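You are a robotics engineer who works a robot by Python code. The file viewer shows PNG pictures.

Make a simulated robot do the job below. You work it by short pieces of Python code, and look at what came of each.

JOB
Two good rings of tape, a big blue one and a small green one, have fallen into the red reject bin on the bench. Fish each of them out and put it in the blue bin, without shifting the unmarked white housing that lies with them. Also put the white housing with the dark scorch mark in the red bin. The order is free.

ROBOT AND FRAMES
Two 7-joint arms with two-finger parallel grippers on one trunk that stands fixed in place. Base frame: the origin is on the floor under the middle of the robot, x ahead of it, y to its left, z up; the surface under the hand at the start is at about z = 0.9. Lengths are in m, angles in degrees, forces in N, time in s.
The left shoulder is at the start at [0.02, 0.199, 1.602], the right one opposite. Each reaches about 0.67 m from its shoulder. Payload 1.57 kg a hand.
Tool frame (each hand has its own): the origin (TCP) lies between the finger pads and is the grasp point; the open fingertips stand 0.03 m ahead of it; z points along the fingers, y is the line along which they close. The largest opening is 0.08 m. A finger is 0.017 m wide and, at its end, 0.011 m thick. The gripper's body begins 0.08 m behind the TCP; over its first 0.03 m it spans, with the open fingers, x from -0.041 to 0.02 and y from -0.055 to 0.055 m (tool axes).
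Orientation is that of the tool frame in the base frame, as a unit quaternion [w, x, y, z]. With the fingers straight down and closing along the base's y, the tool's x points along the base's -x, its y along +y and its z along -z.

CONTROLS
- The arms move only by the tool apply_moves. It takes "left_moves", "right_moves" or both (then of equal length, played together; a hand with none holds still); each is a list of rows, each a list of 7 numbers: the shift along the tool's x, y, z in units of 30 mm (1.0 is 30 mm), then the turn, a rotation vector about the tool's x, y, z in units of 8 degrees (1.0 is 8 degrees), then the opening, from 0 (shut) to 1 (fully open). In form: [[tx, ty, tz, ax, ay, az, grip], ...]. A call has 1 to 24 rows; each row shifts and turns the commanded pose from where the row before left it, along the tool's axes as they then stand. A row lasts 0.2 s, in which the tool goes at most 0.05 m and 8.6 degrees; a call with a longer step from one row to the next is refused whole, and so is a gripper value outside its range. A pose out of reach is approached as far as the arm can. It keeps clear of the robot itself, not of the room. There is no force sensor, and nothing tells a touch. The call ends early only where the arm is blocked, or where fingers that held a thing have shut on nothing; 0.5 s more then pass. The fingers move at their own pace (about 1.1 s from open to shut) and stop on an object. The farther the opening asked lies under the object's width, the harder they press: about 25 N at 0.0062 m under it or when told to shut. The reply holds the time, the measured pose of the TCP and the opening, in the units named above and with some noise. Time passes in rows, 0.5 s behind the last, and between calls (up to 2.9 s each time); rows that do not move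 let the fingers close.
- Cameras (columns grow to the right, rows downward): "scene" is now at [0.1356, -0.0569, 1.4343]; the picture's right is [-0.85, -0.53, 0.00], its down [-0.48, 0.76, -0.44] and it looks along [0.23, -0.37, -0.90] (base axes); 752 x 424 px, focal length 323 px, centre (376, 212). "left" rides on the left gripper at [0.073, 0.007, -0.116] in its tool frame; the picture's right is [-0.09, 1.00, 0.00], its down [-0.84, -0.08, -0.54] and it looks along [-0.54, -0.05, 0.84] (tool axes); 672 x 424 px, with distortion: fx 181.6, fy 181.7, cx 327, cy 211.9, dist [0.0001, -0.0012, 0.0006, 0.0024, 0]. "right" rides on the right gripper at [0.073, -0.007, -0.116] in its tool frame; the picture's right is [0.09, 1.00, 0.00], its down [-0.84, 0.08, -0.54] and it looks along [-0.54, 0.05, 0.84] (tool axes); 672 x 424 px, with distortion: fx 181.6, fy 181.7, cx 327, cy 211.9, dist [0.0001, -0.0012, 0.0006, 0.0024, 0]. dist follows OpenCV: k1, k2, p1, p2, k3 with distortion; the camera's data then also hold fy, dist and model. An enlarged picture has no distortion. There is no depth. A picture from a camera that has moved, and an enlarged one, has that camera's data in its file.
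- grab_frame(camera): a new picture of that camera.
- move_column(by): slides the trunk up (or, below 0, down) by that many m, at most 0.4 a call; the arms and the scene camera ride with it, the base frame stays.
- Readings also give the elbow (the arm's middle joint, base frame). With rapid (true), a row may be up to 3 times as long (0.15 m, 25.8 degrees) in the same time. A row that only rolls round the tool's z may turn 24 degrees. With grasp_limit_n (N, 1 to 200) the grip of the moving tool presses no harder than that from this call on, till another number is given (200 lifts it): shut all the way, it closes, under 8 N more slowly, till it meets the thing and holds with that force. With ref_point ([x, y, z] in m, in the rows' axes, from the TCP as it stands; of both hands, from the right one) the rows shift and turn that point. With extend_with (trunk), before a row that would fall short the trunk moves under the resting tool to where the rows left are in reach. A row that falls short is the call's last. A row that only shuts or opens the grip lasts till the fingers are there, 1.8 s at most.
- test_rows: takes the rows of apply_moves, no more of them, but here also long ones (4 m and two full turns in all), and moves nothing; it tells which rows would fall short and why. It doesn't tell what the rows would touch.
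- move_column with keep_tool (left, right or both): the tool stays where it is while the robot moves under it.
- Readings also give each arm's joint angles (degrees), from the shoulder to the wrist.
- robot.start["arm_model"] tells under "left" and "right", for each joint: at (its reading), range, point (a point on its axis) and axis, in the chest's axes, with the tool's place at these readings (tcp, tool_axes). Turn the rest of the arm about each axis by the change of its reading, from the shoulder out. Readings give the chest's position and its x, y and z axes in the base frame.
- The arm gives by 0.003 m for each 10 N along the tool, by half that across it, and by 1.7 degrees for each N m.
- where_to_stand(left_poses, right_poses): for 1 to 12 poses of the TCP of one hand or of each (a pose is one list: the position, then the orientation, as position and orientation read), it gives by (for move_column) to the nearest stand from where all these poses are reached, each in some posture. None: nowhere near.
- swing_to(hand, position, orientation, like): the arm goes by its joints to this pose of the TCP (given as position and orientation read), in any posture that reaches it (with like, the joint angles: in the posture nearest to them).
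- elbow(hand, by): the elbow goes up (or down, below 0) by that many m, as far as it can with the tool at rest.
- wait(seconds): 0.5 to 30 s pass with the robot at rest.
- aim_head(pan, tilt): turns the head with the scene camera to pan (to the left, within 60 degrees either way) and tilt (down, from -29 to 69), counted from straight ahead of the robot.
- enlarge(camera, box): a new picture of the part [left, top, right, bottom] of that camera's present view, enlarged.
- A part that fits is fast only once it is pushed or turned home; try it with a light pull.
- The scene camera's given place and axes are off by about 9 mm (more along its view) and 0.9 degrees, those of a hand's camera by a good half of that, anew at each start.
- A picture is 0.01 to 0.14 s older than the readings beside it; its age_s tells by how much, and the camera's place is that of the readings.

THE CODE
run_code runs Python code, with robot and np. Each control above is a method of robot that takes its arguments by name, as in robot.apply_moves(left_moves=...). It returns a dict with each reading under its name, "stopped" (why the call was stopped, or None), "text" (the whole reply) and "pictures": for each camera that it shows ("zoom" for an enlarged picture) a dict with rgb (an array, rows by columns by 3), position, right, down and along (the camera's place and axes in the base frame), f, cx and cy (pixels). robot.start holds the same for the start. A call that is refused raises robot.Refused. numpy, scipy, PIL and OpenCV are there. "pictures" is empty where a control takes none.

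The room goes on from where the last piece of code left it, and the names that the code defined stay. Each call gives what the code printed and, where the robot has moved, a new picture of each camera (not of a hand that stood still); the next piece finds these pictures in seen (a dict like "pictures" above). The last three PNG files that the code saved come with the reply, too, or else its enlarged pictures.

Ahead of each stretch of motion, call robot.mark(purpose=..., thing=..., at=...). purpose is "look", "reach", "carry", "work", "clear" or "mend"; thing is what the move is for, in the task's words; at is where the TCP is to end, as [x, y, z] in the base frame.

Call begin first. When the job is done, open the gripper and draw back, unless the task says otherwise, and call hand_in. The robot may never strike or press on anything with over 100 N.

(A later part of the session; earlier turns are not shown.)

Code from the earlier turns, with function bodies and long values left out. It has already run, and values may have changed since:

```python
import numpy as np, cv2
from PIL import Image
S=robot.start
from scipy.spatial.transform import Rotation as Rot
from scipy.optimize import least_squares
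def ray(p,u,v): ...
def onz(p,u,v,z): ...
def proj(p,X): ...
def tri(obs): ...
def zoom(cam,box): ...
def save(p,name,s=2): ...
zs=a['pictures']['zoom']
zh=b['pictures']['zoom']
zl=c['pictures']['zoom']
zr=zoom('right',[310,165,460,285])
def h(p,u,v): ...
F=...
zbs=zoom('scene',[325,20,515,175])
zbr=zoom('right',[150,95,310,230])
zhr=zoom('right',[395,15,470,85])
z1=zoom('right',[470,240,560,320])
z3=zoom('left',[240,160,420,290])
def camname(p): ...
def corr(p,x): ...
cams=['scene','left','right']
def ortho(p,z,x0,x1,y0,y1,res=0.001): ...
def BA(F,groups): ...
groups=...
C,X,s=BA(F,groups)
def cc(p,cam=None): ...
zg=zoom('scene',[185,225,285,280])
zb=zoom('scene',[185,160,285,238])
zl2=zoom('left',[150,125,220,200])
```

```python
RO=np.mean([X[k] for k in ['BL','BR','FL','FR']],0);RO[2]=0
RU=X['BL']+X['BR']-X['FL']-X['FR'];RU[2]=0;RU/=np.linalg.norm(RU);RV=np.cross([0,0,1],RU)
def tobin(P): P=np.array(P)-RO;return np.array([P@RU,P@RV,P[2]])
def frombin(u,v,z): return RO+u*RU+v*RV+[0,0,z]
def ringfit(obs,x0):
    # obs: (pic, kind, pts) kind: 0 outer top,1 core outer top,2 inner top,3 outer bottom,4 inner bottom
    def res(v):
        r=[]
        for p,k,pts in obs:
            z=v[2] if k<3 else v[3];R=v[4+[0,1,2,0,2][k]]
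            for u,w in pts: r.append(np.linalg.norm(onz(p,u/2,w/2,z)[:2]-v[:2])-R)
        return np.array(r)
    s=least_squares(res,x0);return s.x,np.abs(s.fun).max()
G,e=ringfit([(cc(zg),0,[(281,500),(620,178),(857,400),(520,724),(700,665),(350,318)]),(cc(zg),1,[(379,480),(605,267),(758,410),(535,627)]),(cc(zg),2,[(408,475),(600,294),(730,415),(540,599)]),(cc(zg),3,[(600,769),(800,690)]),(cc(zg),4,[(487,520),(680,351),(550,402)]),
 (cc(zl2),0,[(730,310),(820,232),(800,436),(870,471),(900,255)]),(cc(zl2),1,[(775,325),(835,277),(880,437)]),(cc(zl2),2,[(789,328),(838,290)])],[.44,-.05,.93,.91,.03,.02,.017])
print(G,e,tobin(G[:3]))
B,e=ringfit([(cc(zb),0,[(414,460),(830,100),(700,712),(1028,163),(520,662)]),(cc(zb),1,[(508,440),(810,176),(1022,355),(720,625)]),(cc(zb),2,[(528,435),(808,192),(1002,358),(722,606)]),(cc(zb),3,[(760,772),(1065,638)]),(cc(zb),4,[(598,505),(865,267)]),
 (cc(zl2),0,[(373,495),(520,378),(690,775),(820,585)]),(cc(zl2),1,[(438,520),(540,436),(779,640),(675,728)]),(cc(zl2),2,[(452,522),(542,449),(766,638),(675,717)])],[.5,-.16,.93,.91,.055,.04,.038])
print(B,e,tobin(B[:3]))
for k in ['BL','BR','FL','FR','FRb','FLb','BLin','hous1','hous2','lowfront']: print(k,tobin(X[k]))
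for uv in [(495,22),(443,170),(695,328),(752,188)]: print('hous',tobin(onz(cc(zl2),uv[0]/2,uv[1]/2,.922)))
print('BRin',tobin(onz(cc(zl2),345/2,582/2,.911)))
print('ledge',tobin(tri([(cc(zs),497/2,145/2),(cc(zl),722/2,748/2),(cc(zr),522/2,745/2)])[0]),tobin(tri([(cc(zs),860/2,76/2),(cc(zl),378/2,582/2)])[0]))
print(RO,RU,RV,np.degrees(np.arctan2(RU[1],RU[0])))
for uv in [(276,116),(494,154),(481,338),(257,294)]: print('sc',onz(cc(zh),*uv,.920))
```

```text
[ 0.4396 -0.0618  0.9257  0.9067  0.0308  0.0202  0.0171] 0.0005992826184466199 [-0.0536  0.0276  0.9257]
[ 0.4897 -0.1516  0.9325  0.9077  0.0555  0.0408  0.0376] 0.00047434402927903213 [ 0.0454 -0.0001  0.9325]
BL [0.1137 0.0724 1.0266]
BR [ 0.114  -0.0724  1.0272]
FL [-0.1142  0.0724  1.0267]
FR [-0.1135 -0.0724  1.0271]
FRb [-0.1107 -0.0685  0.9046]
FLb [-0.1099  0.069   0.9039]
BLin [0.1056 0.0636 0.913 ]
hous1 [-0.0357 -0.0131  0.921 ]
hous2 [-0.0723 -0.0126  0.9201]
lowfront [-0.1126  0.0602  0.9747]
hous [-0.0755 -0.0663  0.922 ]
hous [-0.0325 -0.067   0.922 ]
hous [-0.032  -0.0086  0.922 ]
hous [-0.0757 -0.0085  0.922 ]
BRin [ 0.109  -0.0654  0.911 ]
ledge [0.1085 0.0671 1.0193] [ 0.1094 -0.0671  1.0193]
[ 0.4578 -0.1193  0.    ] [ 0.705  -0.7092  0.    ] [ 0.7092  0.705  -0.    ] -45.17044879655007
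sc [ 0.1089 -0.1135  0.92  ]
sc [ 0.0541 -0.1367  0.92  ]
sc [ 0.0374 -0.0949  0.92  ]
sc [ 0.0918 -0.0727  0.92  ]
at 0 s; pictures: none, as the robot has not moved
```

```python
R0=np.diag([-1.,1,-1])
def ori(yaw,tilt=0,side=0):
    # tilt>0: fingers point away from the camera side (wrist leans to tool +x)
    return Rot.from_euler('z',yaw,degrees=True).as_matrix()@R0@Rot.from_euler('y',-tilt,degrees=True).as_matrix()@Rot.from_euler('x',side,degrees=True).as_matrix()
def quat(R):
    q=Rot.from_matrix(R).as_quat();return [float(q[3]),*map(float,q[:3])]
def qR(q): return Rot.from_quat([*q[1:],q[0]]).as_matrix()
def tcp(tip,R): return np.array(tip)-0.03*R[:,2]
def pose(p,R): return [*map(float,p),*quat(R)]
print(ori(0,10))
BU=X['bBL']-X['bFL'];BU[2]=0;BU/=np.linalg.norm(BU);BV=np.cross([0,0,1],BU)
BO=(X['bBL']+X['bFL'])/2-0.072*BV;BO[2]=0
def fromblue(u,v,z): return BO+u*BU+v*BV+[0,0,z]
def toblue(P): P=np.array(P)-BO;return np.array([P@BU,P@BV,P[2]])
print(BO,BU,toblue(X['bFR']))
for t in [0,5,10,15]:
    for name,tip,yaw in [('blue',frombin(-0.001,0,.912),45),('blue200',frombin(0.0017,-0.016,.912),65),('green',frombin(-.0296,.0276,.912),45),('bb',fromblue(0,0,.913),-35),('bb2',fromblue(.04,0,.913),-35),('h',[.073,-.1045,.909],22)]:
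        R=ori(yaw,t)
        r=robot.where_to_stand(right_poses=[pose(tcp(tip,R),R)])
        print(t,name,r['text'].replace('\n',' | '))
P=S['pictures']
print('edge',onz(cc(P['scene']),300,422,.905),onz(cc(P['scene']),680,322,.905),onz(cc(P['left']),200,20,.905),onz(cc(P['left']),360,163,.905))
print(proj(cc(P['left']),[[.398,.296,.9],[.398,.296,0]]))
```

```text
[[-0.9848  0.      0.1736]
 [ 0.      1.      0.    ]
 [-0.1736  0.     -0.9848]]
[ 0.3276 -0.4809  0.    ] [0.576  0.8174 0.    ] [-0.1135 -0.0699  1.0269]
0 blue by: None
0 blue200 by: -0.4
0 green by: None
0 bb by: -0.4
0 bb2 by: -0.4
0 h by: -0.1
5 blue by: -0.4
5 blue200 by: -0.4
5 green by: -0.4
5 bb by: -0.4
5 bb2 by: -0.4
5 h by: -0.1
10 blue by: -0.4
10 blue200 by: -0.4
10 green by: -0.4
10 bb by: -0.4
10 bb2 by: -0.4
10 h by: -0.1
15 blue by: -0.4
15 blue200 by: -0.4
15 green by: -0.4
15 bb by: -0.4
15 bb2 by: -0.4
15 h by: -0.1
edge [0.1926 0.0587 0.905 ] [-0.218  -0.3539  0.905 ] [0.1708 0.0524 0.905 ] [0.5087 0.3873 0.905 ]
[[326.1778 125.7115]
 [326.1257 105.6549]]
at 0 s; pictures: scene
```

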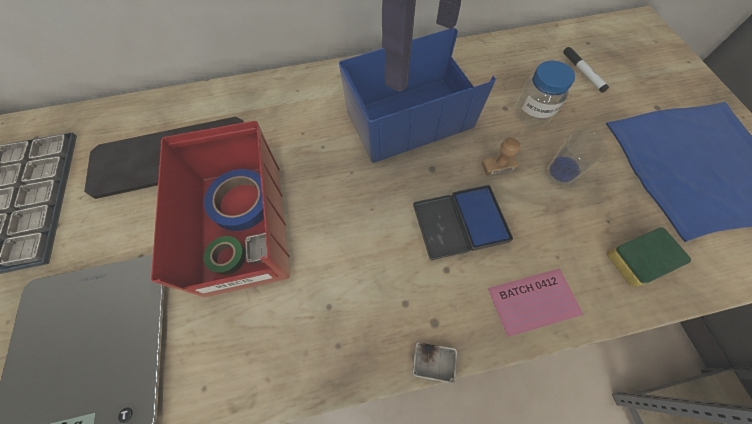

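```python
for z in [0.9,0.8,0.7,0.6,0.5,0.4,0.3,0.2]:
    print(z,robot.where_to_stand(left_poses=[pose([0.15,0.45,z],ori(0))])['text'])
AM=S['arm_model']
def fk(q,hand='right'):
    m=AM[hand];R=np.eye(3);t=np.zeros(3);pts=[]
    for a,p,ax,qq in zip(m['at'],m['point'],m['axis'],q):
        p=np.array(p);pts.append(R@p+t)
        Rj=Rot.from_rotvec(np.array(ax)/np.linalg.norm(ax)*np.radians(qq-a)).as_matrix()
        t=t+R@(p-Rj@p);R=R@Rj
    return R@np.array(m['tcp'])+t,R@np.array(m['tool_axes']).T,pts
for e in [2,10,20,30,40,50,60]:
    q=list(AM['right']['at']);q[3]=e;_,_,pts=fk(q);print(e,np.linalg.norm(pts[5]-pts[1]))
from scipy.spatial.transform import Slerp
st={'p':np.array(S['right_position']),'R':qR(S['right_orientation']),'g':1.0}
def mkrows(poses,p=None,R=None):
    p=st['p'] if p is None else p;R=st['R'] if R is None else R;rows=[]
    for pn,Rn,g in poses:
        rows.append([*map(float,R.T@(pn-p)/0.03),*map(float,np.degrees(Rot.from_matrix(R.T@Rn).as_rotvec())/8),float(np.clip(g,0,1))]);p,R=pn,Rn
    return rows
def ease(n):
    t=np.arange(1,n+1)/n;return 0.35*t+0.65*(3*t*t-2*t**3)
def slerp(A,B,s): return A@Rot.from_rotvec(Rot.from_matrix(A.T@B).as_rotvec()*s).as_matrix()
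def line(p1,R1,g1,n,p0=None,Ra=None,g0=None):
    p0=st['p'] if p0 is None else p0;Ra=st['R'] if Ra is None else Ra;g0=st['g'] if g0 is None else g0
    return [(p0+(np.array(p1)-p0)*s,slerp(Ra,R1,s),g0+(g1-g0)*s) for s in ease(n)]
def test(poses):
    rows=np.array(mkrows(poses));print('max step',np.linalg.norm(rows[:,:3],axis=1).max()*.03,np.linalg.norm(rows[:,3:6],axis=1).max()*8,len(rows))
    print(robot.test_rows(right_moves=rows.tolist())['text'])
def go(poses,**k):
    global last
    last=robot.apply_moves(right_moves=mkrows(poses),**k)
    st['p'],st['R'],st['g']=poses[-1]
    print(last['text']);print('stopped',last['stopped'],'err',np.array(last['right_position'])-st['p'],np.degrees(Rot.from_matrix(st['R'].T@qR(last['right_orientation'])).as_rotvec()))
    return last
Rb=ori(45,6)
hov=tcp(frombin(-0.001,0,1.23),Rb)
test(line(hov,Rb,0.55,10))
```

```text
0.9 by: -0.3
0.8 by: -0.4
0.7 by: -0.5
0.6 by: -0.6
0.5 by: -0.7
0.4 by: -0.8
0.3 by: -0.8
0.2 by: None
2 0.4608837536316041
10 0.4628588879057959
20 0.4621615965386535
30 0.4579525275179339
40 0.4502638696822165
50 0.43915443732263826
60 0.42470924999533466
max step 0.03577624598682946 5.938650745378712 10
every row is in reach
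at 0 s; pictures: scene
```

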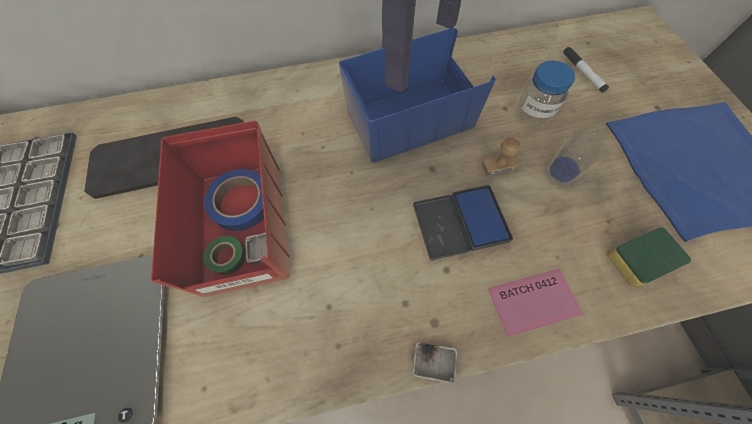

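```python
Rb=ori(75,0)
pb=np.array([B[0],B[1],0])+0.0465*Rb[:,1]
hov=np.array([pb[0],pb[1],1.259]);print(hov,tobin(hov))
path=line(hov,Rb,0.42,12)
test(path)
t=robot.test_rows(right_moves=mkrows(path))['text']
if 'every row is in reach' in t:
    robot.mark(purpose='reach',thing='big blue ring of tape',at=hov.tolist())
    go(path)
```

```text
[ 0.4447 -0.1395  1.259 ] [ 0.0052 -0.0235  1.259 ]
max step 0.027782322179748336 8.21225978402946 12
every row is in reach
time_s: 3.0
left_position: [0.3982, 0.2958, 1.3229]
left_orientation: [0.0, 0.0, 1.0, 0.0]
left_width: 0.0799
left_joint angles: [63.6, 47.9, -63.3, 75.8, 71.6, -91.8, 23.5]
left_elbow: [0.1867, 0.3594, 1.5328]
right_position: [0.4454, -0.1403, 1.2601]
right_orientation: [0.002, -0.61, 0.793, 0.001]
right_width: 0.0331
right_joint angles: [61.6, 9.3, -56.2, 42.0, 51.0, -86.2, -49.6]
right_elbow: [0.2399, -0.2145, 1.4995]
right joints allow a turn about the tool's z of: [230.0, -120.0]
trunk travel left (down, up): [-0.977, 0.263]
chest position: [0.0007, -0.0006, 1.6018]
chest axes: [[1.0, 0.0, 0.0], [0.0, 1.0, 0.0], [0.0, 0.0, 1.0]]
head pan, tilt: [-57.8, 64.2]
stopped None err [ 0.0007 -0.0008  0.0011] [ 0.0486 -0.2515 -0.1372]
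at 3 s; pictures: scene, right
```

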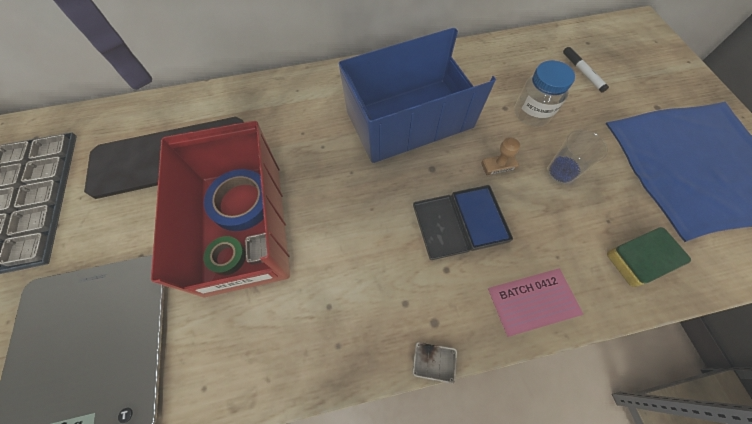

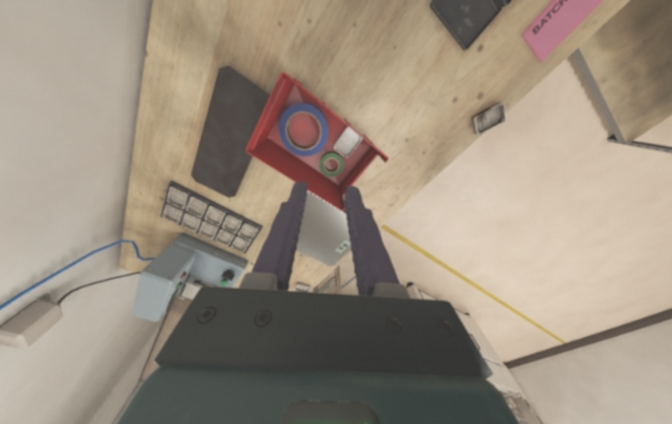

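```python
r1=dict(seen['right'],cam='right')
print(proj(cc(r1),[[0,0,z] for z in [0,.5,.9,1.0,1.1,1.2,1.3]]))
print(proj(cc(r1),[[.1,0,z] for z in [.9,1.0,1.1,1.2,1.3]]))
zt=dict(zoom('right',[240,68,395,210]),cam='right')
zt2=dict(zoom('right',[440,70,520,140]),cam='right')
def circ(c,r,z): 
    t=np.linspace(0,2*np.pi,60);return np.stack([c[0]+r*np.cos(t),c[1]+r*np.sin(t),t*0+z],1)
def overlay(p,name,curves=(),pts=(),s=2):
    im=cv2.resize(np.ascontiguousarray(p['rgb']),None,fx=s,fy=s,interpolation=cv2.INTER_CUBIC)
    for cu in curves: cv2.polylines(im,[np.round(proj(p,cu)*s).astype(np.int32)],False,(255,255,0),1)
    for P_ in pts: cv2.circle(im,tuple(int(v) for v in np.round(proj(p,P_)[0]*s)),3,(0,255,255),1)
    Image.fromarray(im).save(name)
overlay(cc(zt),'a.png',[circ(B,B[4],B[2]),circ(B,B[6],B[2]),circ(G,G[4],G[2]),circ(G,G[6],G[2])],[X[k] for k in ['BL','BR','FL','FR','hous1','hous2']])
overlay(cc(zt2),'b.png',[],[X[k] for k in ['h1','h2','h3','h4','hc','hspot']])
```

```text
[[394.6866 119.3145]
 [429.9372 131.919 ]
 [503.0947 158.1405]
 [540.946  171.7805]
 [599.0255 192.9022]
 [696.9793 229.5597]
 [850.4676 298.339 ]]
[[462.6983 164.369 ]
 [491.3095 178.9781]
 [535.0599 201.3703]
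 [609.6713 239.8645]
 [754.9327 318.0345]]
at 3 s; pictures: a.png, b.png
```

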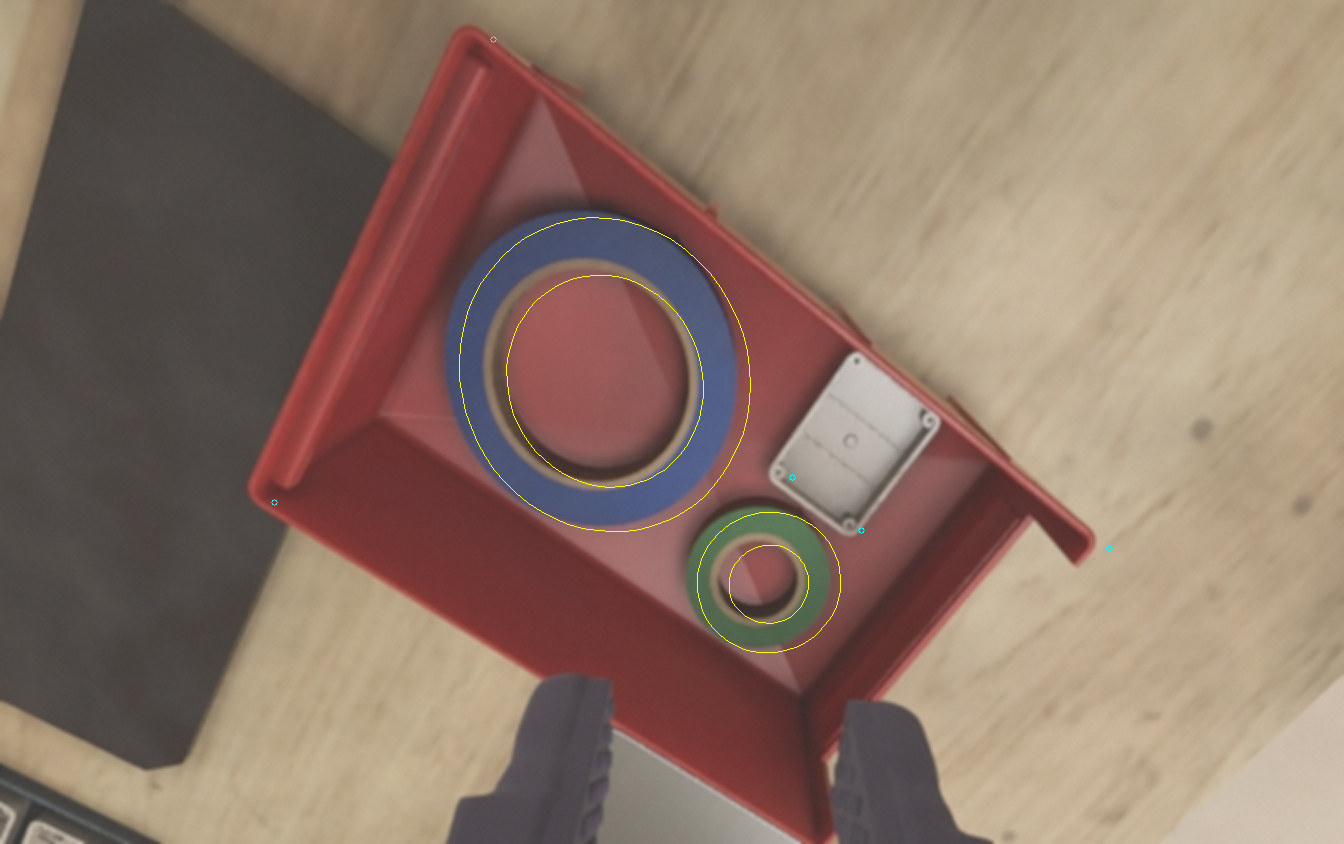

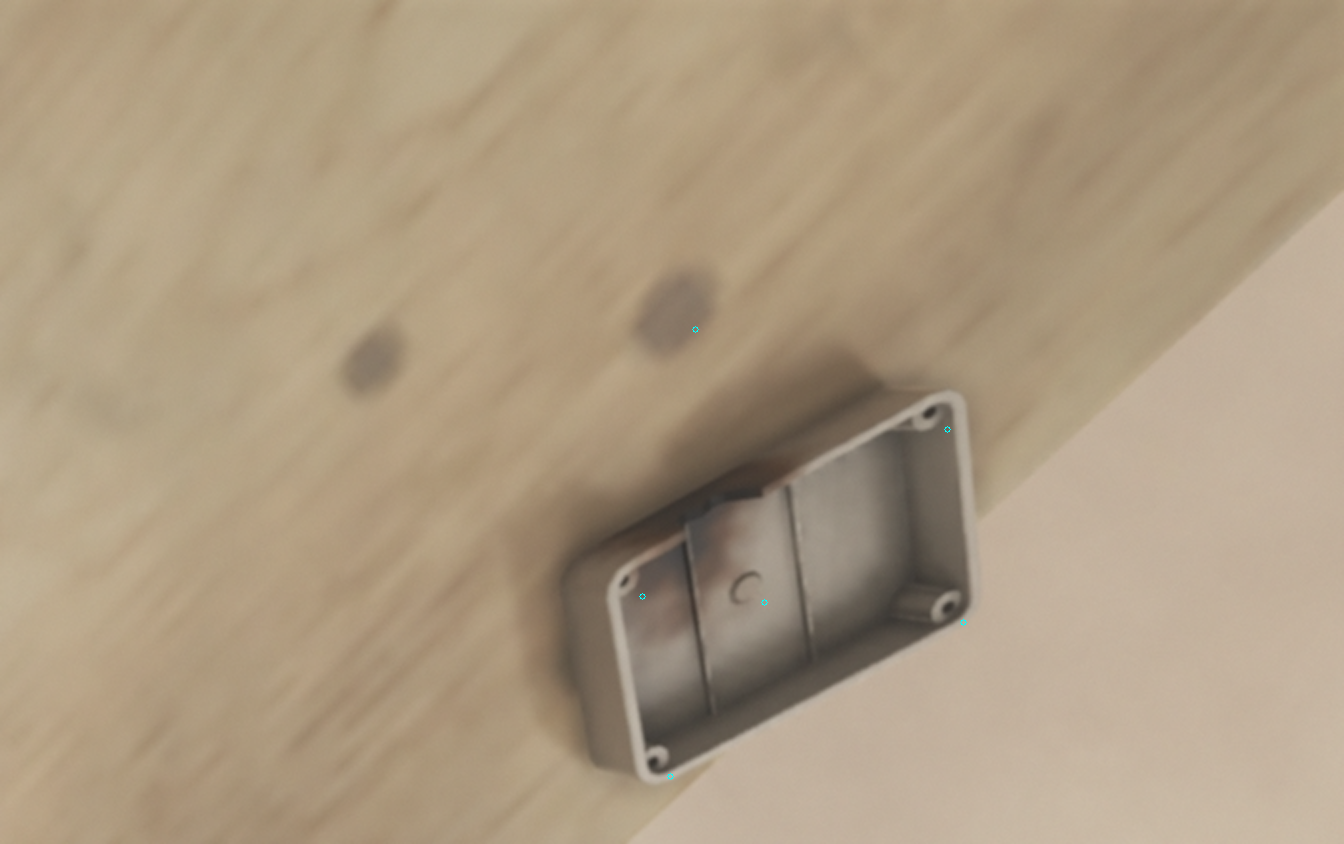

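```python
for k,uv in {'BR':(465,30),'BL':(251,490),'FR':(1094,538),'hous1':(778,472),'hous2':(849,525),'BLin':(382,413)}.items(): F[k].append(h(zt,*uv))
for k,uv in {'h1':(624,582),'h2':(928,413),'h3':(948,607),'h4':(654,761),'hc':(747,588),'hspot':(675,313)}.items(): F[k].append(h(zt2,*uv))
F['hous3']=[h(zt,857,361),h(zl2,467,169)];F['hous4']=[h(zt,930,420),h(zl2,510,41)];F['housc']=[h(zt,851,440),h(zl2,629,168)]
C,X,s=BA(F,groups)
print(s.cost,len(s.fun))
for c in C: print(c,np.degrees(C[c][:3]),C[c][3:])
for k in X: print(k,X[k],tri([(corr(p,C[camname(p)]),u,v) for p,u,v in F[k]])[1])
def refit():
    global G,B,RO,RU,RV,BO,BU,BV
    RO=np.mean([X[k] for k in ['BL','BR','FL','FR']],0);RO[2]=0
    RU=X['BL']+X['BR']-X['FL']-X['FR'];RU[2]=0;RU/=np.linalg.norm(RU);RV=np.cross([0,0,1],RU)
    BU=X['bBL']-X['bFL'];BU[2]=0;BU/=np.linalg.norm(BU);BV=np.cross([0,0,1],BU)
    BO=(X['bBL']+X['bFL'])/2-0.072*BV;BO[2]=0
    G,e=ringfit([(cc(zg),0,[(281,500),(620,178),(857,400),(520,724),(700,665),(350,318)]),(cc(zg),1,[(379,480),(605,267),(758,410),(535,627)]),(cc(zg),2,[(408,475),(600,294),(730,415),(540,599)]),(cc(zg),3,[(600,769),(800,690)]),(cc(zg),4,[(487,520),(680,351),(550,402)]),
     (cc(zl2),0,[(730,310),(820,232),(800,436),(870,471),(900,255)]),(cc(zl2),1,[(775,325),(835,277),(880,437)]),(cc(zl2),2,[(789,328),(838,290)])],[.44,-.05,.93,.91,.03,.02,.017])
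    print(G,e,tobin(G[:3]))
    B,e=ringfit([(cc(zb),0,[(414,460),(830,100),(700,712),(1028,163),(520,662)]),(cc(zb),1,[(508,440),(810,176),(1022,355),(720,625)]),(cc(zb),2,[(528,435),(808,192),(1002,358),(722,606)]),(cc(zb),3,[(760,772),(1065,638)]),(cc(zb),4,[(598,505),(865,267)]),
     (cc(zl2),0,[(373,495),(520,378),(690,775),(820,585)]),(cc(zl2),1,[(438,520),(540,436),(779,640),(675,728)]),(cc(zl2),2,[(452,522),(542,449),(766,638),(675,717)])],[.5,-.16,.93,.91,.055,.04,.038])
    print(B,e,tobin(B[:3]));print(RO,RU,BO,BU)
refit()
robot.mark(purpose='reach',thing='big blue ring of tape',at=[float(hov[0]),float(hov[1]),1.08])
r=robot.move_column(by=-0.16,keep_tool='both');print(r['text'],r['stopped'])
```

```text
26.634261501305154 298
scene [-0.5007 -0.7072  0.2118] [-0.0038 -0.0003  0.0109]
left [-0.6317  0.3664  0.248 ] [0.0009 0.0028 0.001 ]
right [ 0.2445  0.1428 -0.1134] [0.0022 0.0017 0.003 ]
BL [ 0.5947 -0.1479  1.0247] [0.0008, 0.0007, 0.0005, 0.0008]
BR [ 0.4923 -0.2498  1.0252] [0.0006, 0.0013, 0.0006, 0.0011]
FR [ 0.331  -0.0886  1.0251] [0.0014, 0.0008, 0.0003, 0.0005]
FL [0.4332 0.0142 1.0248] [0.0014, 0.0003, 0.0014]
FRb [ 0.336  -0.0876  0.9025] [0.0008, 0.0003, 0.0006]
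FLb [0.434  0.009  0.9023] [0.0011, 0.0011]
BLin [ 0.584  -0.1481  0.9097] [0.0, 0.0007, 0.0007]
spot2 [ 0.4436 -0.3283  0.9034] [0.0004, 0.0004, 0.0002, 0.0001, 0.0001]
spot3 [ 0.4983 -0.3341  0.9032] [0.0001, 0.0001, 0.0001, 0.0002]
hous1 [ 0.4285 -0.1016  0.9192] [0.0003, 0.0003, 0.0005]
hous2 [ 0.4026 -0.0751  0.9187] [0.0005, 0.0003, 0.0002]
lowfront [0.4257 0.0046 0.9731] [0.0, 0.0]
spot4 [ 0.3619 -0.3091  0.9033] [0.0001, 0.0002, 0.0003, 0.0002, 0.0002]
bBL [ 0.3389 -0.3453  1.0249] [0.0, 0.0]
bFL [ 0.2079 -0.5311  1.0249] [0.0, 0.0]
bFR [ 0.3241 -0.6131  1.0249] [0.0008, 0.0008]
bin_in [ 0.3219 -0.6016  0.9121] [0.0001, 0.0001]
bspot [ 0.236  -0.396   0.9033] [0.0002, 0.0002]
bFLb [ 0.21   -0.5234  0.9094] [0.0006, 0.0006]
h1 [ 0.1082 -0.1105  0.9166] [0.0001, 0.0004, 0.0004]
h2 [ 0.0612 -0.1301  0.9166] [0.0, 0.0003, 0.0003]
h3 [ 0.0471 -0.0957  0.9166] [0.0002, 0.0004, 0.0003]
h4 [ 0.0941 -0.0762  0.9167] [0.0001, 0.0001, 0.0001]
hc [ 0.0777 -0.1032  0.9066] [0.0001, 0.0003, 0.0003]
hspot [ 0.1016 -0.1522  0.9033] [0.0002, 0.0003, 0.0003]
s5 [0.5996 0.3191 0.9032] [0.0002, 0.0002]
s6 [0.6511 0.3723 0.9033] [0.0005, 0.0005]
s7 [0.6907 0.3937 0.9032] [0.0001, 0.0001]
hous3 [ 0.3927 -0.1374  0.9186] [0.0001, 0.0001]
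hous4 [ 0.3664 -0.111   0.9187] [0.0003, 0.0003]
housc [ 0.3975 -0.1064  0.9084] [0.0002, 0.0002]
[ 0.4445 -0.0603  0.9239  0.905   0.0308  0.0203  0.0171] 0.0005872834524016969 [-0.0538  0.0278  0.9239]
[ 0.4947 -0.1501  0.9307  0.9058  0.0556  0.0409  0.0376] 0.00043595434033896763 [ 0.0453 -0.0001  0.9307]
[ 0.4628 -0.118   0.    ] [ 0.7065 -0.7077  0.    ] [ 0.3322 -0.4797  0.    ] [0.5762 0.8173 0.    ]
time_s: 6.1
left_position: [0.3982, 0.2955, 1.3233]
left_orientation: [0.0, 0.0, 1.0, 0.0]
left_width: 0.0799
left_joint angles: [85.8, 46.0, -59.4, 73.8, 78.7, -115.5, 24.5]
left_elbow: [0.2035, 0.3556, 1.4428]
right_position: [0.4457, -0.1407, 1.2603]
right_orientation: [0.002, -0.609, 0.793, 0.001]
right_width: 0.0331
right_joint angles: [76.8, 13.6, -50.9, 56.8, 57.9, -110.8, -42.4]
right_elbow: [0.2532, -0.2351, 1.4041]
trunk travel left (down, up): [-0.817, 0.423]
chest position: [0.0013, 0.0002, 1.4438]
chest axes: [[1.0, 0.0, 0.0], [0.0, 1.0, 0.0], [0.0, 0.0, 1.0]]
head pan, tilt: [-57.8, 64.2] None
at 6 s; pictures: scene
```

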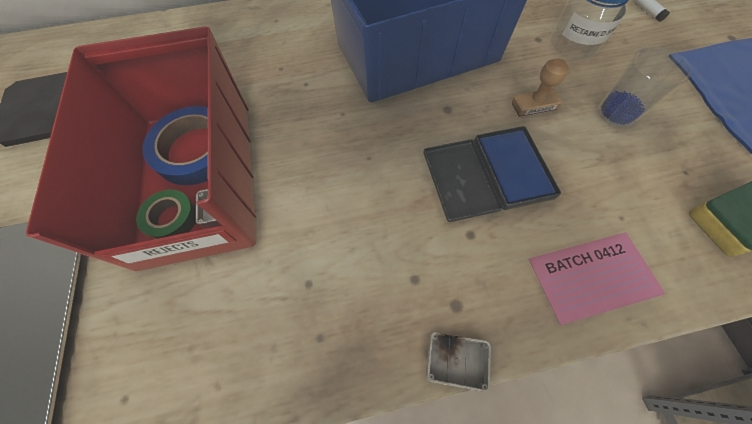

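```python
r2=robot.grab_frame(camera='right')['pictures']['right'];l2=robot.grab_frame(camera='left')['pictures']['left']
save(r2,'a.png');save(l2,'b.png',1)
```

```text
at 6 s; pictures: a.png, b.png
```

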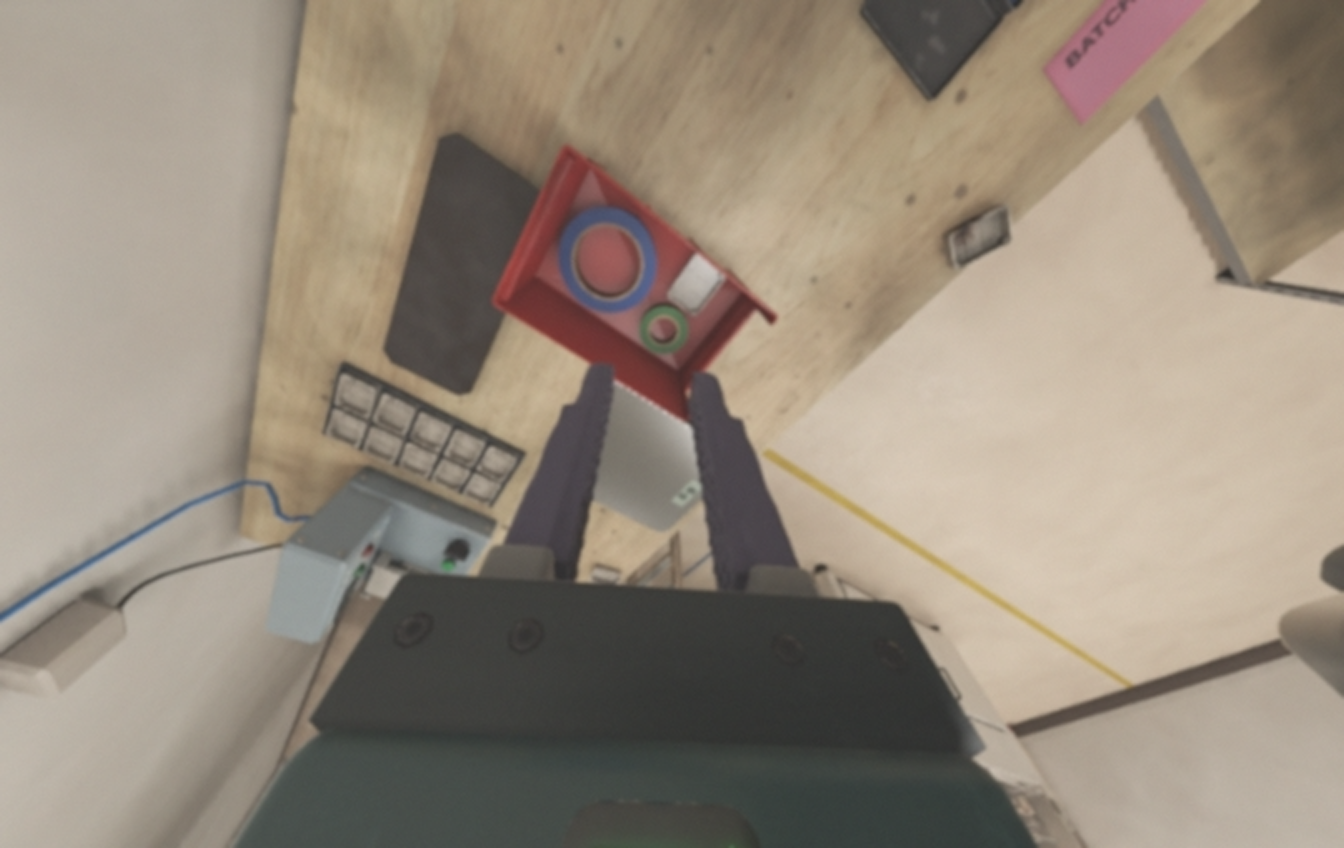

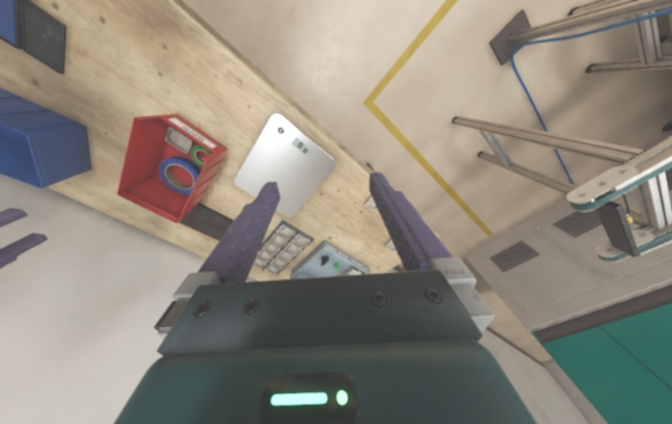

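```python
r=robot.move_column(by=-0.18);print(r['text'],r['stopped'])
robot.mark(purpose='look',thing='red reject bin',at=list(map(float,r['right_position'])))
r=robot.aim_head(pan=-28,tilt=22);print(r['text'])
```

```text
time_s: 9.2
left_position: [0.3972, 0.2957, 1.143]
left_orientation: [0.0, 0.0, 1.0, 0.0]
left_width: 0.0799
left_joint angles: [85.9, 46.1, -59.9, 73.9, 78.9, -115.2, 24.6]
left_elbow: [0.2026, 0.3562, 1.2671]
right_position: [0.4449, -0.1393, 1.0814]
right_orientation: [0.002, -0.609, 0.793, 0.001]
right_width: 0.0331
right_joint angles: [76.5, 13.6, -50.4, 57.1, 57.4, -111.0, -42.4]
right_elbow: [0.2543, -0.2355, 1.2251]
trunk travel left (down, up): [-0.637, 0.603]
chest position: [-0.0, 0.0002, 1.2637]
chest axes: [[1.0, 0.0, 0.0], [0.0, 1.0, 0.0], [0.0, 0.0, 1.0]]
head pan, tilt: [-57.8, 64.2] None
time_s: 10.7
left_position: [0.3971, 0.2958, 1.1425]
left_orientation: [0.0, 0.0, 1.0, 0.0]
left_width: 0.0799
left_joint angles: [85.9, 46.1, -59.9, 73.9, 78.9, -115.1, 24.6]
left_elbow: [0.2026, 0.3562, 1.2671]
right_position: [0.4459, -0.1403, 1.0804]
right_orientation: [0.002, -0.609, 0.793, 0.001]
right_width: 0.0331
right_joint angles: [76.4, 13.6, -50.5, 57.0, 57.4, -110.9, -42.5]
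right_elbow: [0.2543, -0.2355, 1.2251]
trunk travel left (down, up): [-0.637, 0.603]
chest position: [-0.0, 0.0002, 1.2637]
chest axes: [[1.0, 0.0, 0.0], [0.0, 1.0, 0.0], [0.0, 0.0, 1.0]]
head pan, tilt: [-28.1, 22.0]
at 11 s; pictures: scene, right, left
```

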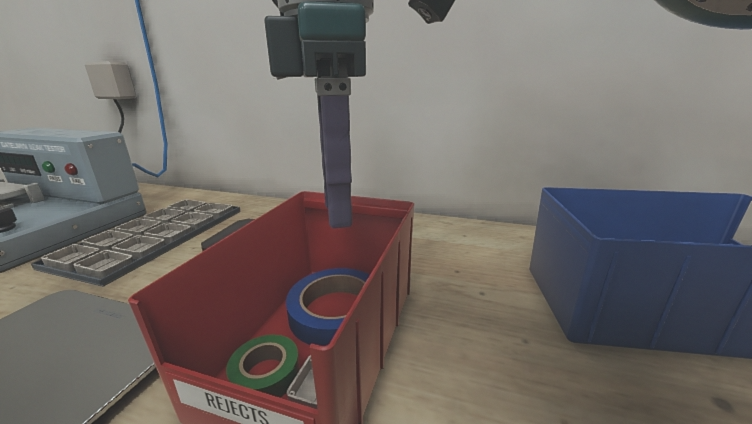

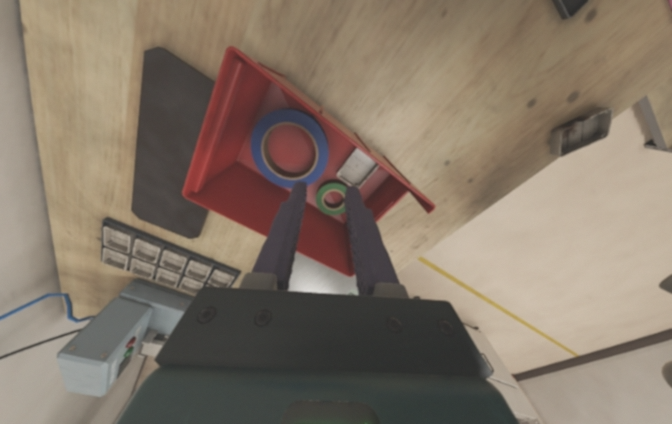

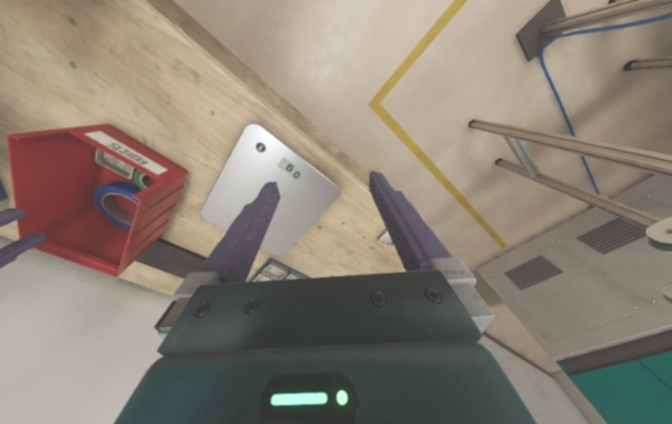

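```python
def Z(cam,box): return dict(zoom(cam,box),cam=cam)
cur=r
pT=np.array(cur['right_position']);RT=qR(cur['right_orientation'])
s3=Z('scene',[230,0,480,240]);s4=Z('scene',[110,180,440,424]);r3=Z('right',[240,95,400,225])
def toolpts(P_,p=None,R=None): return (pT if p is None else p)+np.array(P_)@(RT if R is None else R).T
def rect(x0,x1,y0,y1,z): return [[x0,y0,z],[x1,y0,z],[x1,y1,z],[x0,y1,z],[x0,y0,z]]
def tips(w,p=None,R=None): return [toolpts(rect(-.0085,.0085,s*w/2,s*(w/2+.011),.03),p,R) for s in (1,-1)]
rings=lambda:[circ(B,B[4],B[2]),circ(B,B[6],B[2]),circ(G,G[4],G[2]),circ(G,G[6],G[2])]
kp=lambda:[X[k] for k in ['BL','BR','FL','FR','hous1','hous2','hous3','hous4','housc','lowfront']]
overlay(cc(s3),'a.png',tips(.033)+[toolpts(rect(-.041,.02,-.055,.055,-.08))],[toolpts([.073,-.007,-.116])])
overlay(cc(s4),'b.png',rings()+tips(.033),kp())
overlay(cc(r3),'c.png',rings()+tips(.033),kp())
```

```text
at 11 s; pictures: a.png, b.png, c.png
```

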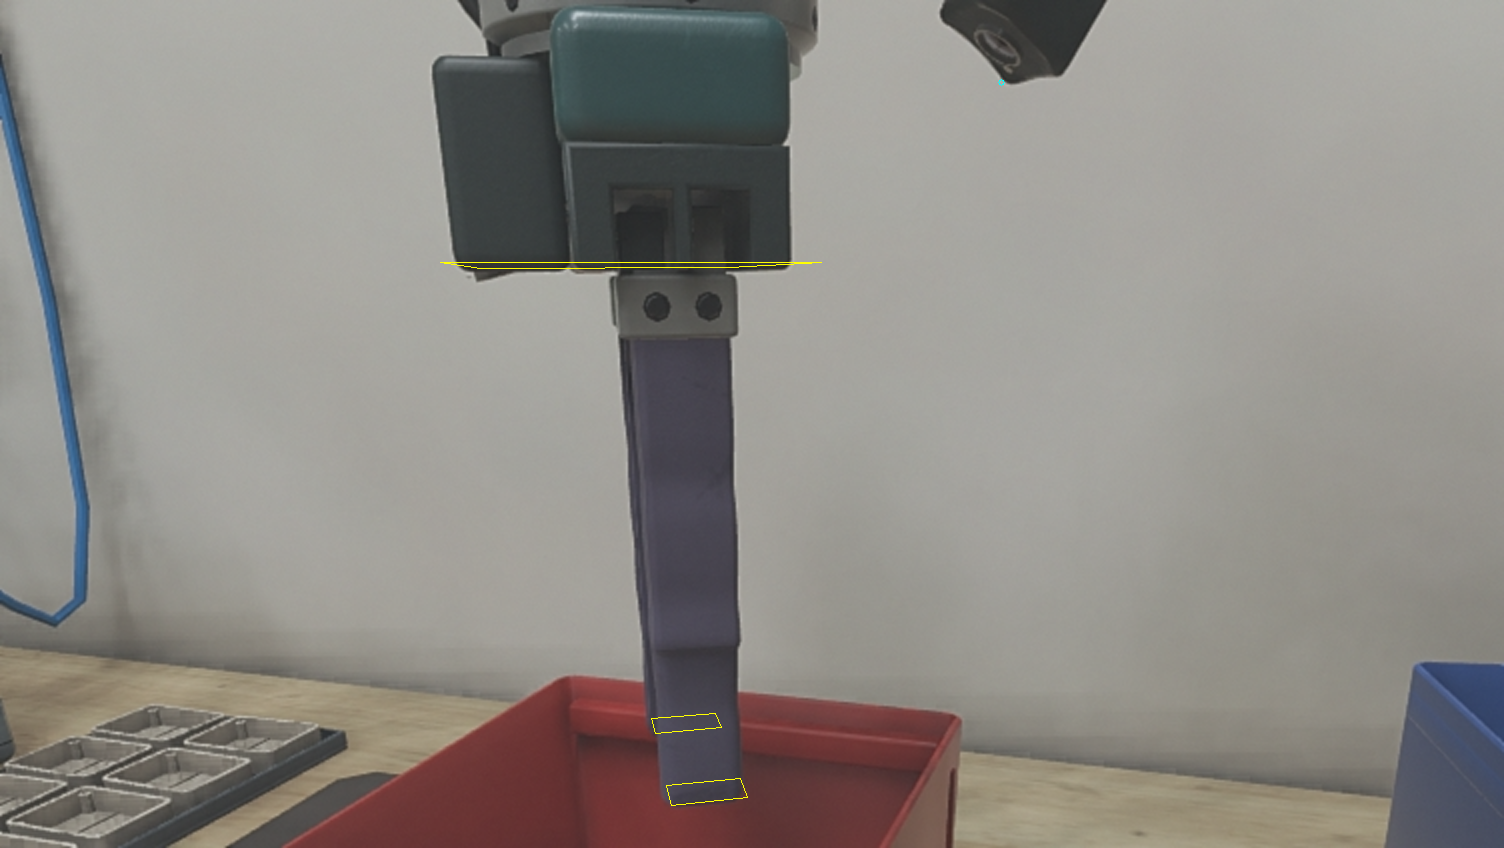

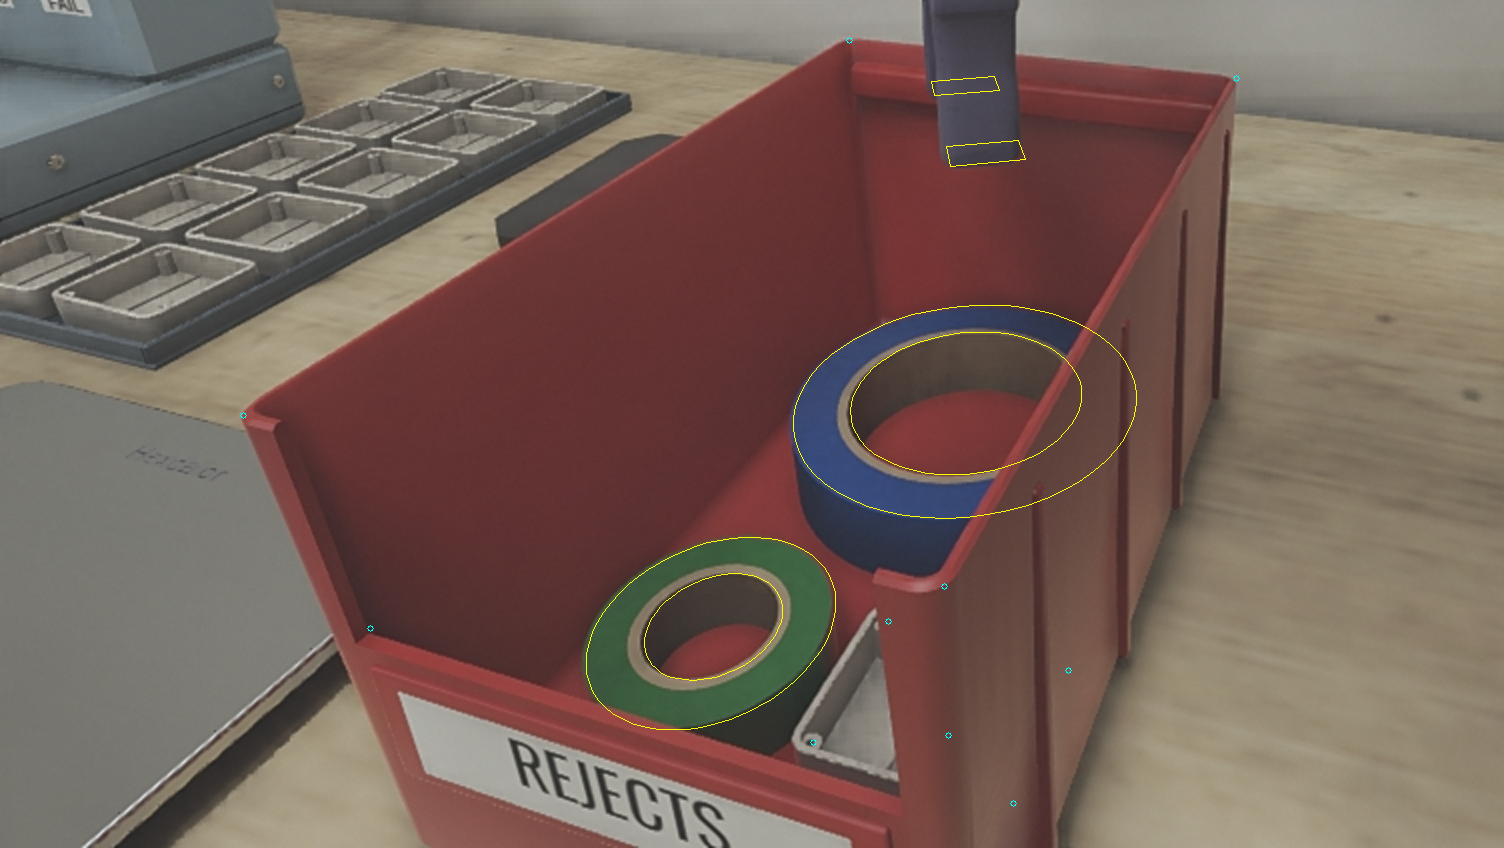

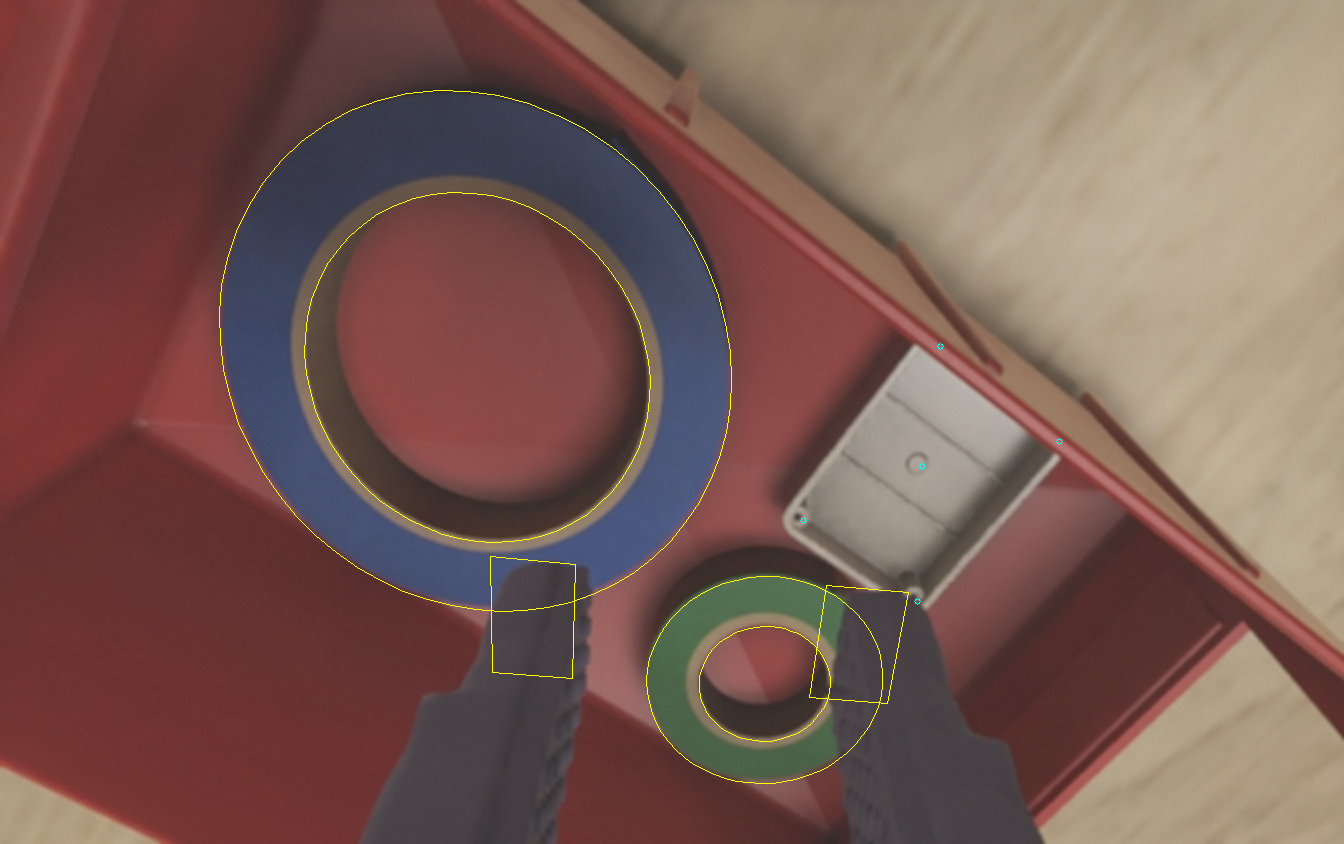

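```python
FIX=[(h(r3,588,567),toolpts([.0085,-.0166,.03])),(h(r3,845,592),toolpts([.0085,.0166,.03])),(h(s3,665,803),toolpts([-.0085,.026,.03])),(h(s3,741,796),toolpts([.0085,.026,.03]))]
F['hous1'].append(h(r3,798,517));F['housc'].append(h(r3,917,463));F['BLin'].append(h(r3,142,424));F['hous2'].append(h(s4,812,740))
F['BL'].append(h(s4,849,40));F['BR'].append(h(s4,1235,78));F['FL'].append(h(s4,244,416));F['spot3'].append(h(s4,1385,318));F['spot2'].append(h(s4,1472,395))
def BA(F,groups):
    keys=list(F);X0=np.concatenate([tri(F[k])[0] for k in keys])
    def res(v):
        C={c:v[6*i:6*i+6] for i,c in enumerate(cams)};r=[];cache={}
        def cp(p):
            if id(p) not in cache: cache[id(p)]=corr(p,C[camname(p)])
            return cache[id(p)]
        for c in cams:
            s=1 if c=='scene' else .55
            r+=list(C[c][:3]/np.radians(0.6*s))+list(C[c][3:]/(np.array([.005,.005,.008])*s))
        X={k:v[18+3*i:21+3*i] for i,k in enumerate(keys)}
        for k in keys:
            for p,u,vv in F[k]:
                o,d=ray(cp(p),u,vv);w=X[k]-o
                r+=list((w-d*(w@d))/0.0008)
        for (p,u,vv),Xf in FIX:
            o,d=ray(cp(p),u,vv);w=Xf-o;r+=list((w-d*(w@d))/(0.0003 if p['cam']=='right' else .0008))
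        for g in groups:
            zz=np.array([X[k][2] for k in g]);r+=list((zz-zz.mean())/0.0005)
        return np.array(r)
    s=least_squares(res,np.concatenate([np.zeros(18),X0]));v=s.x
    return {c:v[6*i:6*i+6] for i,c in enumerate(cams)},{k:v[18+3*i:21+3*i] for i,k in enumerate(keys)},s
C,X,s=BA(F,groups);print(s.cost,len(s.fun))
for c in C: print(c,np.degrees(C[c][:3]),C[c][3:])
refit();print(X['spot2'],X['BL'],X['housc'],X['hc'])
Rb=ori(72,0)
pb=np.array([B[0],B[1],0])+0.0461*Rb[:,1];pb[2]=B[3]+0.005+0.03
print(pb,tobin(pb))
print([tobin(q) for q in toolpts(rect(-.041,.02,-.047,.047,-.08),pb,Rb)[:4]])
print([tobin(q) for q in tips(.033,pb,Rb)[0][:4]])
p0=st['p']+[0,0,-0.179];print(p0,pT)
st['p']=p0
path=[]
for s_ in ease(9):
    k=min(1,s_/0.45);k=3*k*k-2*k**3
    p=p0+(pb-p0)*np.array([k,k,s_]);path.append((p,slerp(st['R'],Rb,k),0.42))
test(path)
```

```text
34.5599958792199 337
scene [-0.488  -0.7736  0.2602] [-0.0024 -0.0002  0.0094]
left [-0.736   0.4879  0.2691] [ 0.0031  0.0034 -0.0013]
right [ 0.2115  0.1384 -0.0925] [0.0002 0.0012 0.0017]
[ 0.4463 -0.0602  0.9211  0.902   0.0311  0.0205  0.0173] 0.0005339358239062723 [-0.0543  0.0283  0.9211]
[ 0.4971 -0.1509  0.9279  0.9027  0.0561  0.0413  0.038 ] 0.0004950456084476737 [0.0458 0.0002 0.9279]
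[ 0.4646 -0.1186  0.    ] [ 0.7062 -0.708   0.    ] [ 0.3321 -0.4827  0.    ] [0.5769 0.8168 0.    ]
[ 0.4457 -0.3308  0.8998] [ 0.5977 -0.1488  1.023 ] [ 0.3993 -0.1069  0.9049] [ 0.0762 -0.1034  0.9032]
[ 0.4533 -0.1366  0.9377] [ 0.0047 -0.0207  0.9377]
[array([0.0279, 0.0372, 1.0177]), array([ 0.0557, -0.0172,  1.0177]), array([-0.028 , -0.0599,  1.0177]), array([-0.0558, -0.0056,  1.0177])]
[array([-0.0138, -0.0207,  0.9077]), array([-0.0061, -0.0358,  0.9077]), array([-0.0159, -0.0408,  0.9077]), array([-0.0236, -0.0257,  0.9077])]
[ 0.4447 -0.1395  1.08  ] [ 0.4459 -0.1403  1.0804]
max step 0.02087930459387493 1.2211749222879245 9
every row is in reach
at 11 s; pictures: scene
```

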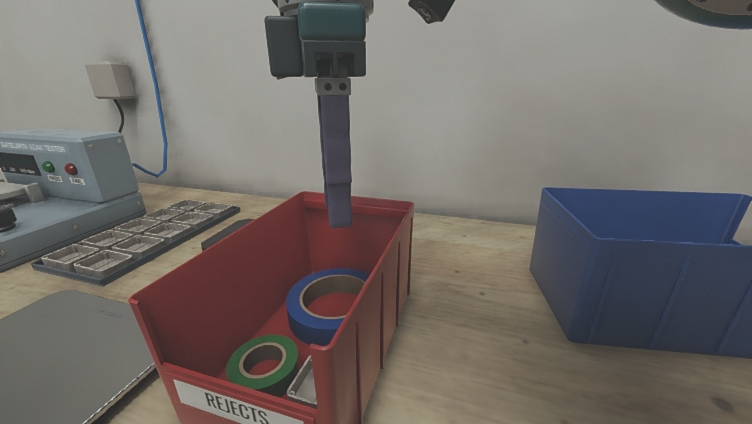

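```python
pb=np.array([B[0],B[1],0])+0.0466*Rb[:,1];pb[2]=0.938
p0=st['p']=np.array([0.4455,-0.1401,1.0806])
path=[]
for s_ in ease(9):
    k=min(1,s_/0.45);k=3*k*k-2*k**3
    path.append((p0+(pb-p0)*np.array([k,k,s_]),slerp(st['R'],Rb,k),0.42))
robot.mark(purpose='reach',thing='big blue ring of tape',at=pb.tolist())
go(path)
s5=Z('scene',[200,220,420,410])
```

```text
time_s: 13.0
left_position: [0.397, 0.2942, 1.1429]
left_orientation: [0.0, 0.0, 1.0, 0.0]
left_width: 0.0799
left_joint angles: [85.9, 46.1, -59.9, 73.9, 78.9, -115.1, 24.6]
left_elbow: [0.2024, 0.3554, 1.2632]
right_position: [0.454, -0.1371, 0.937]
right_orientation: [-0.002, -0.588, 0.809, 0.0]
right_width: 0.0331
right_joint angles: [64.8, 6.3, -54.5, 36.3, 49.9, -87.2, -48.8]
right_elbow: [0.244, -0.203, 1.1754]
right joints allow a turn about the tool's z of: [230.0, -120.0]
trunk travel left (down, up): [-0.637, 0.603]
chest position: [-0.0, 0.0002, 1.2637]
chest axes: [[1.0, 0.0, 0.0001], [0.0, 1.0, 0.0], [-0.0001, 0.0, 1.0]]
head pan, tilt: [-28.1, 22.0]
stopped None err [ 0.0012 -0.0006 -0.001 ] [-0.1347  0.1854 -0.0211]
at 13 s; pictures: scene, right, 069_zoom.png
```

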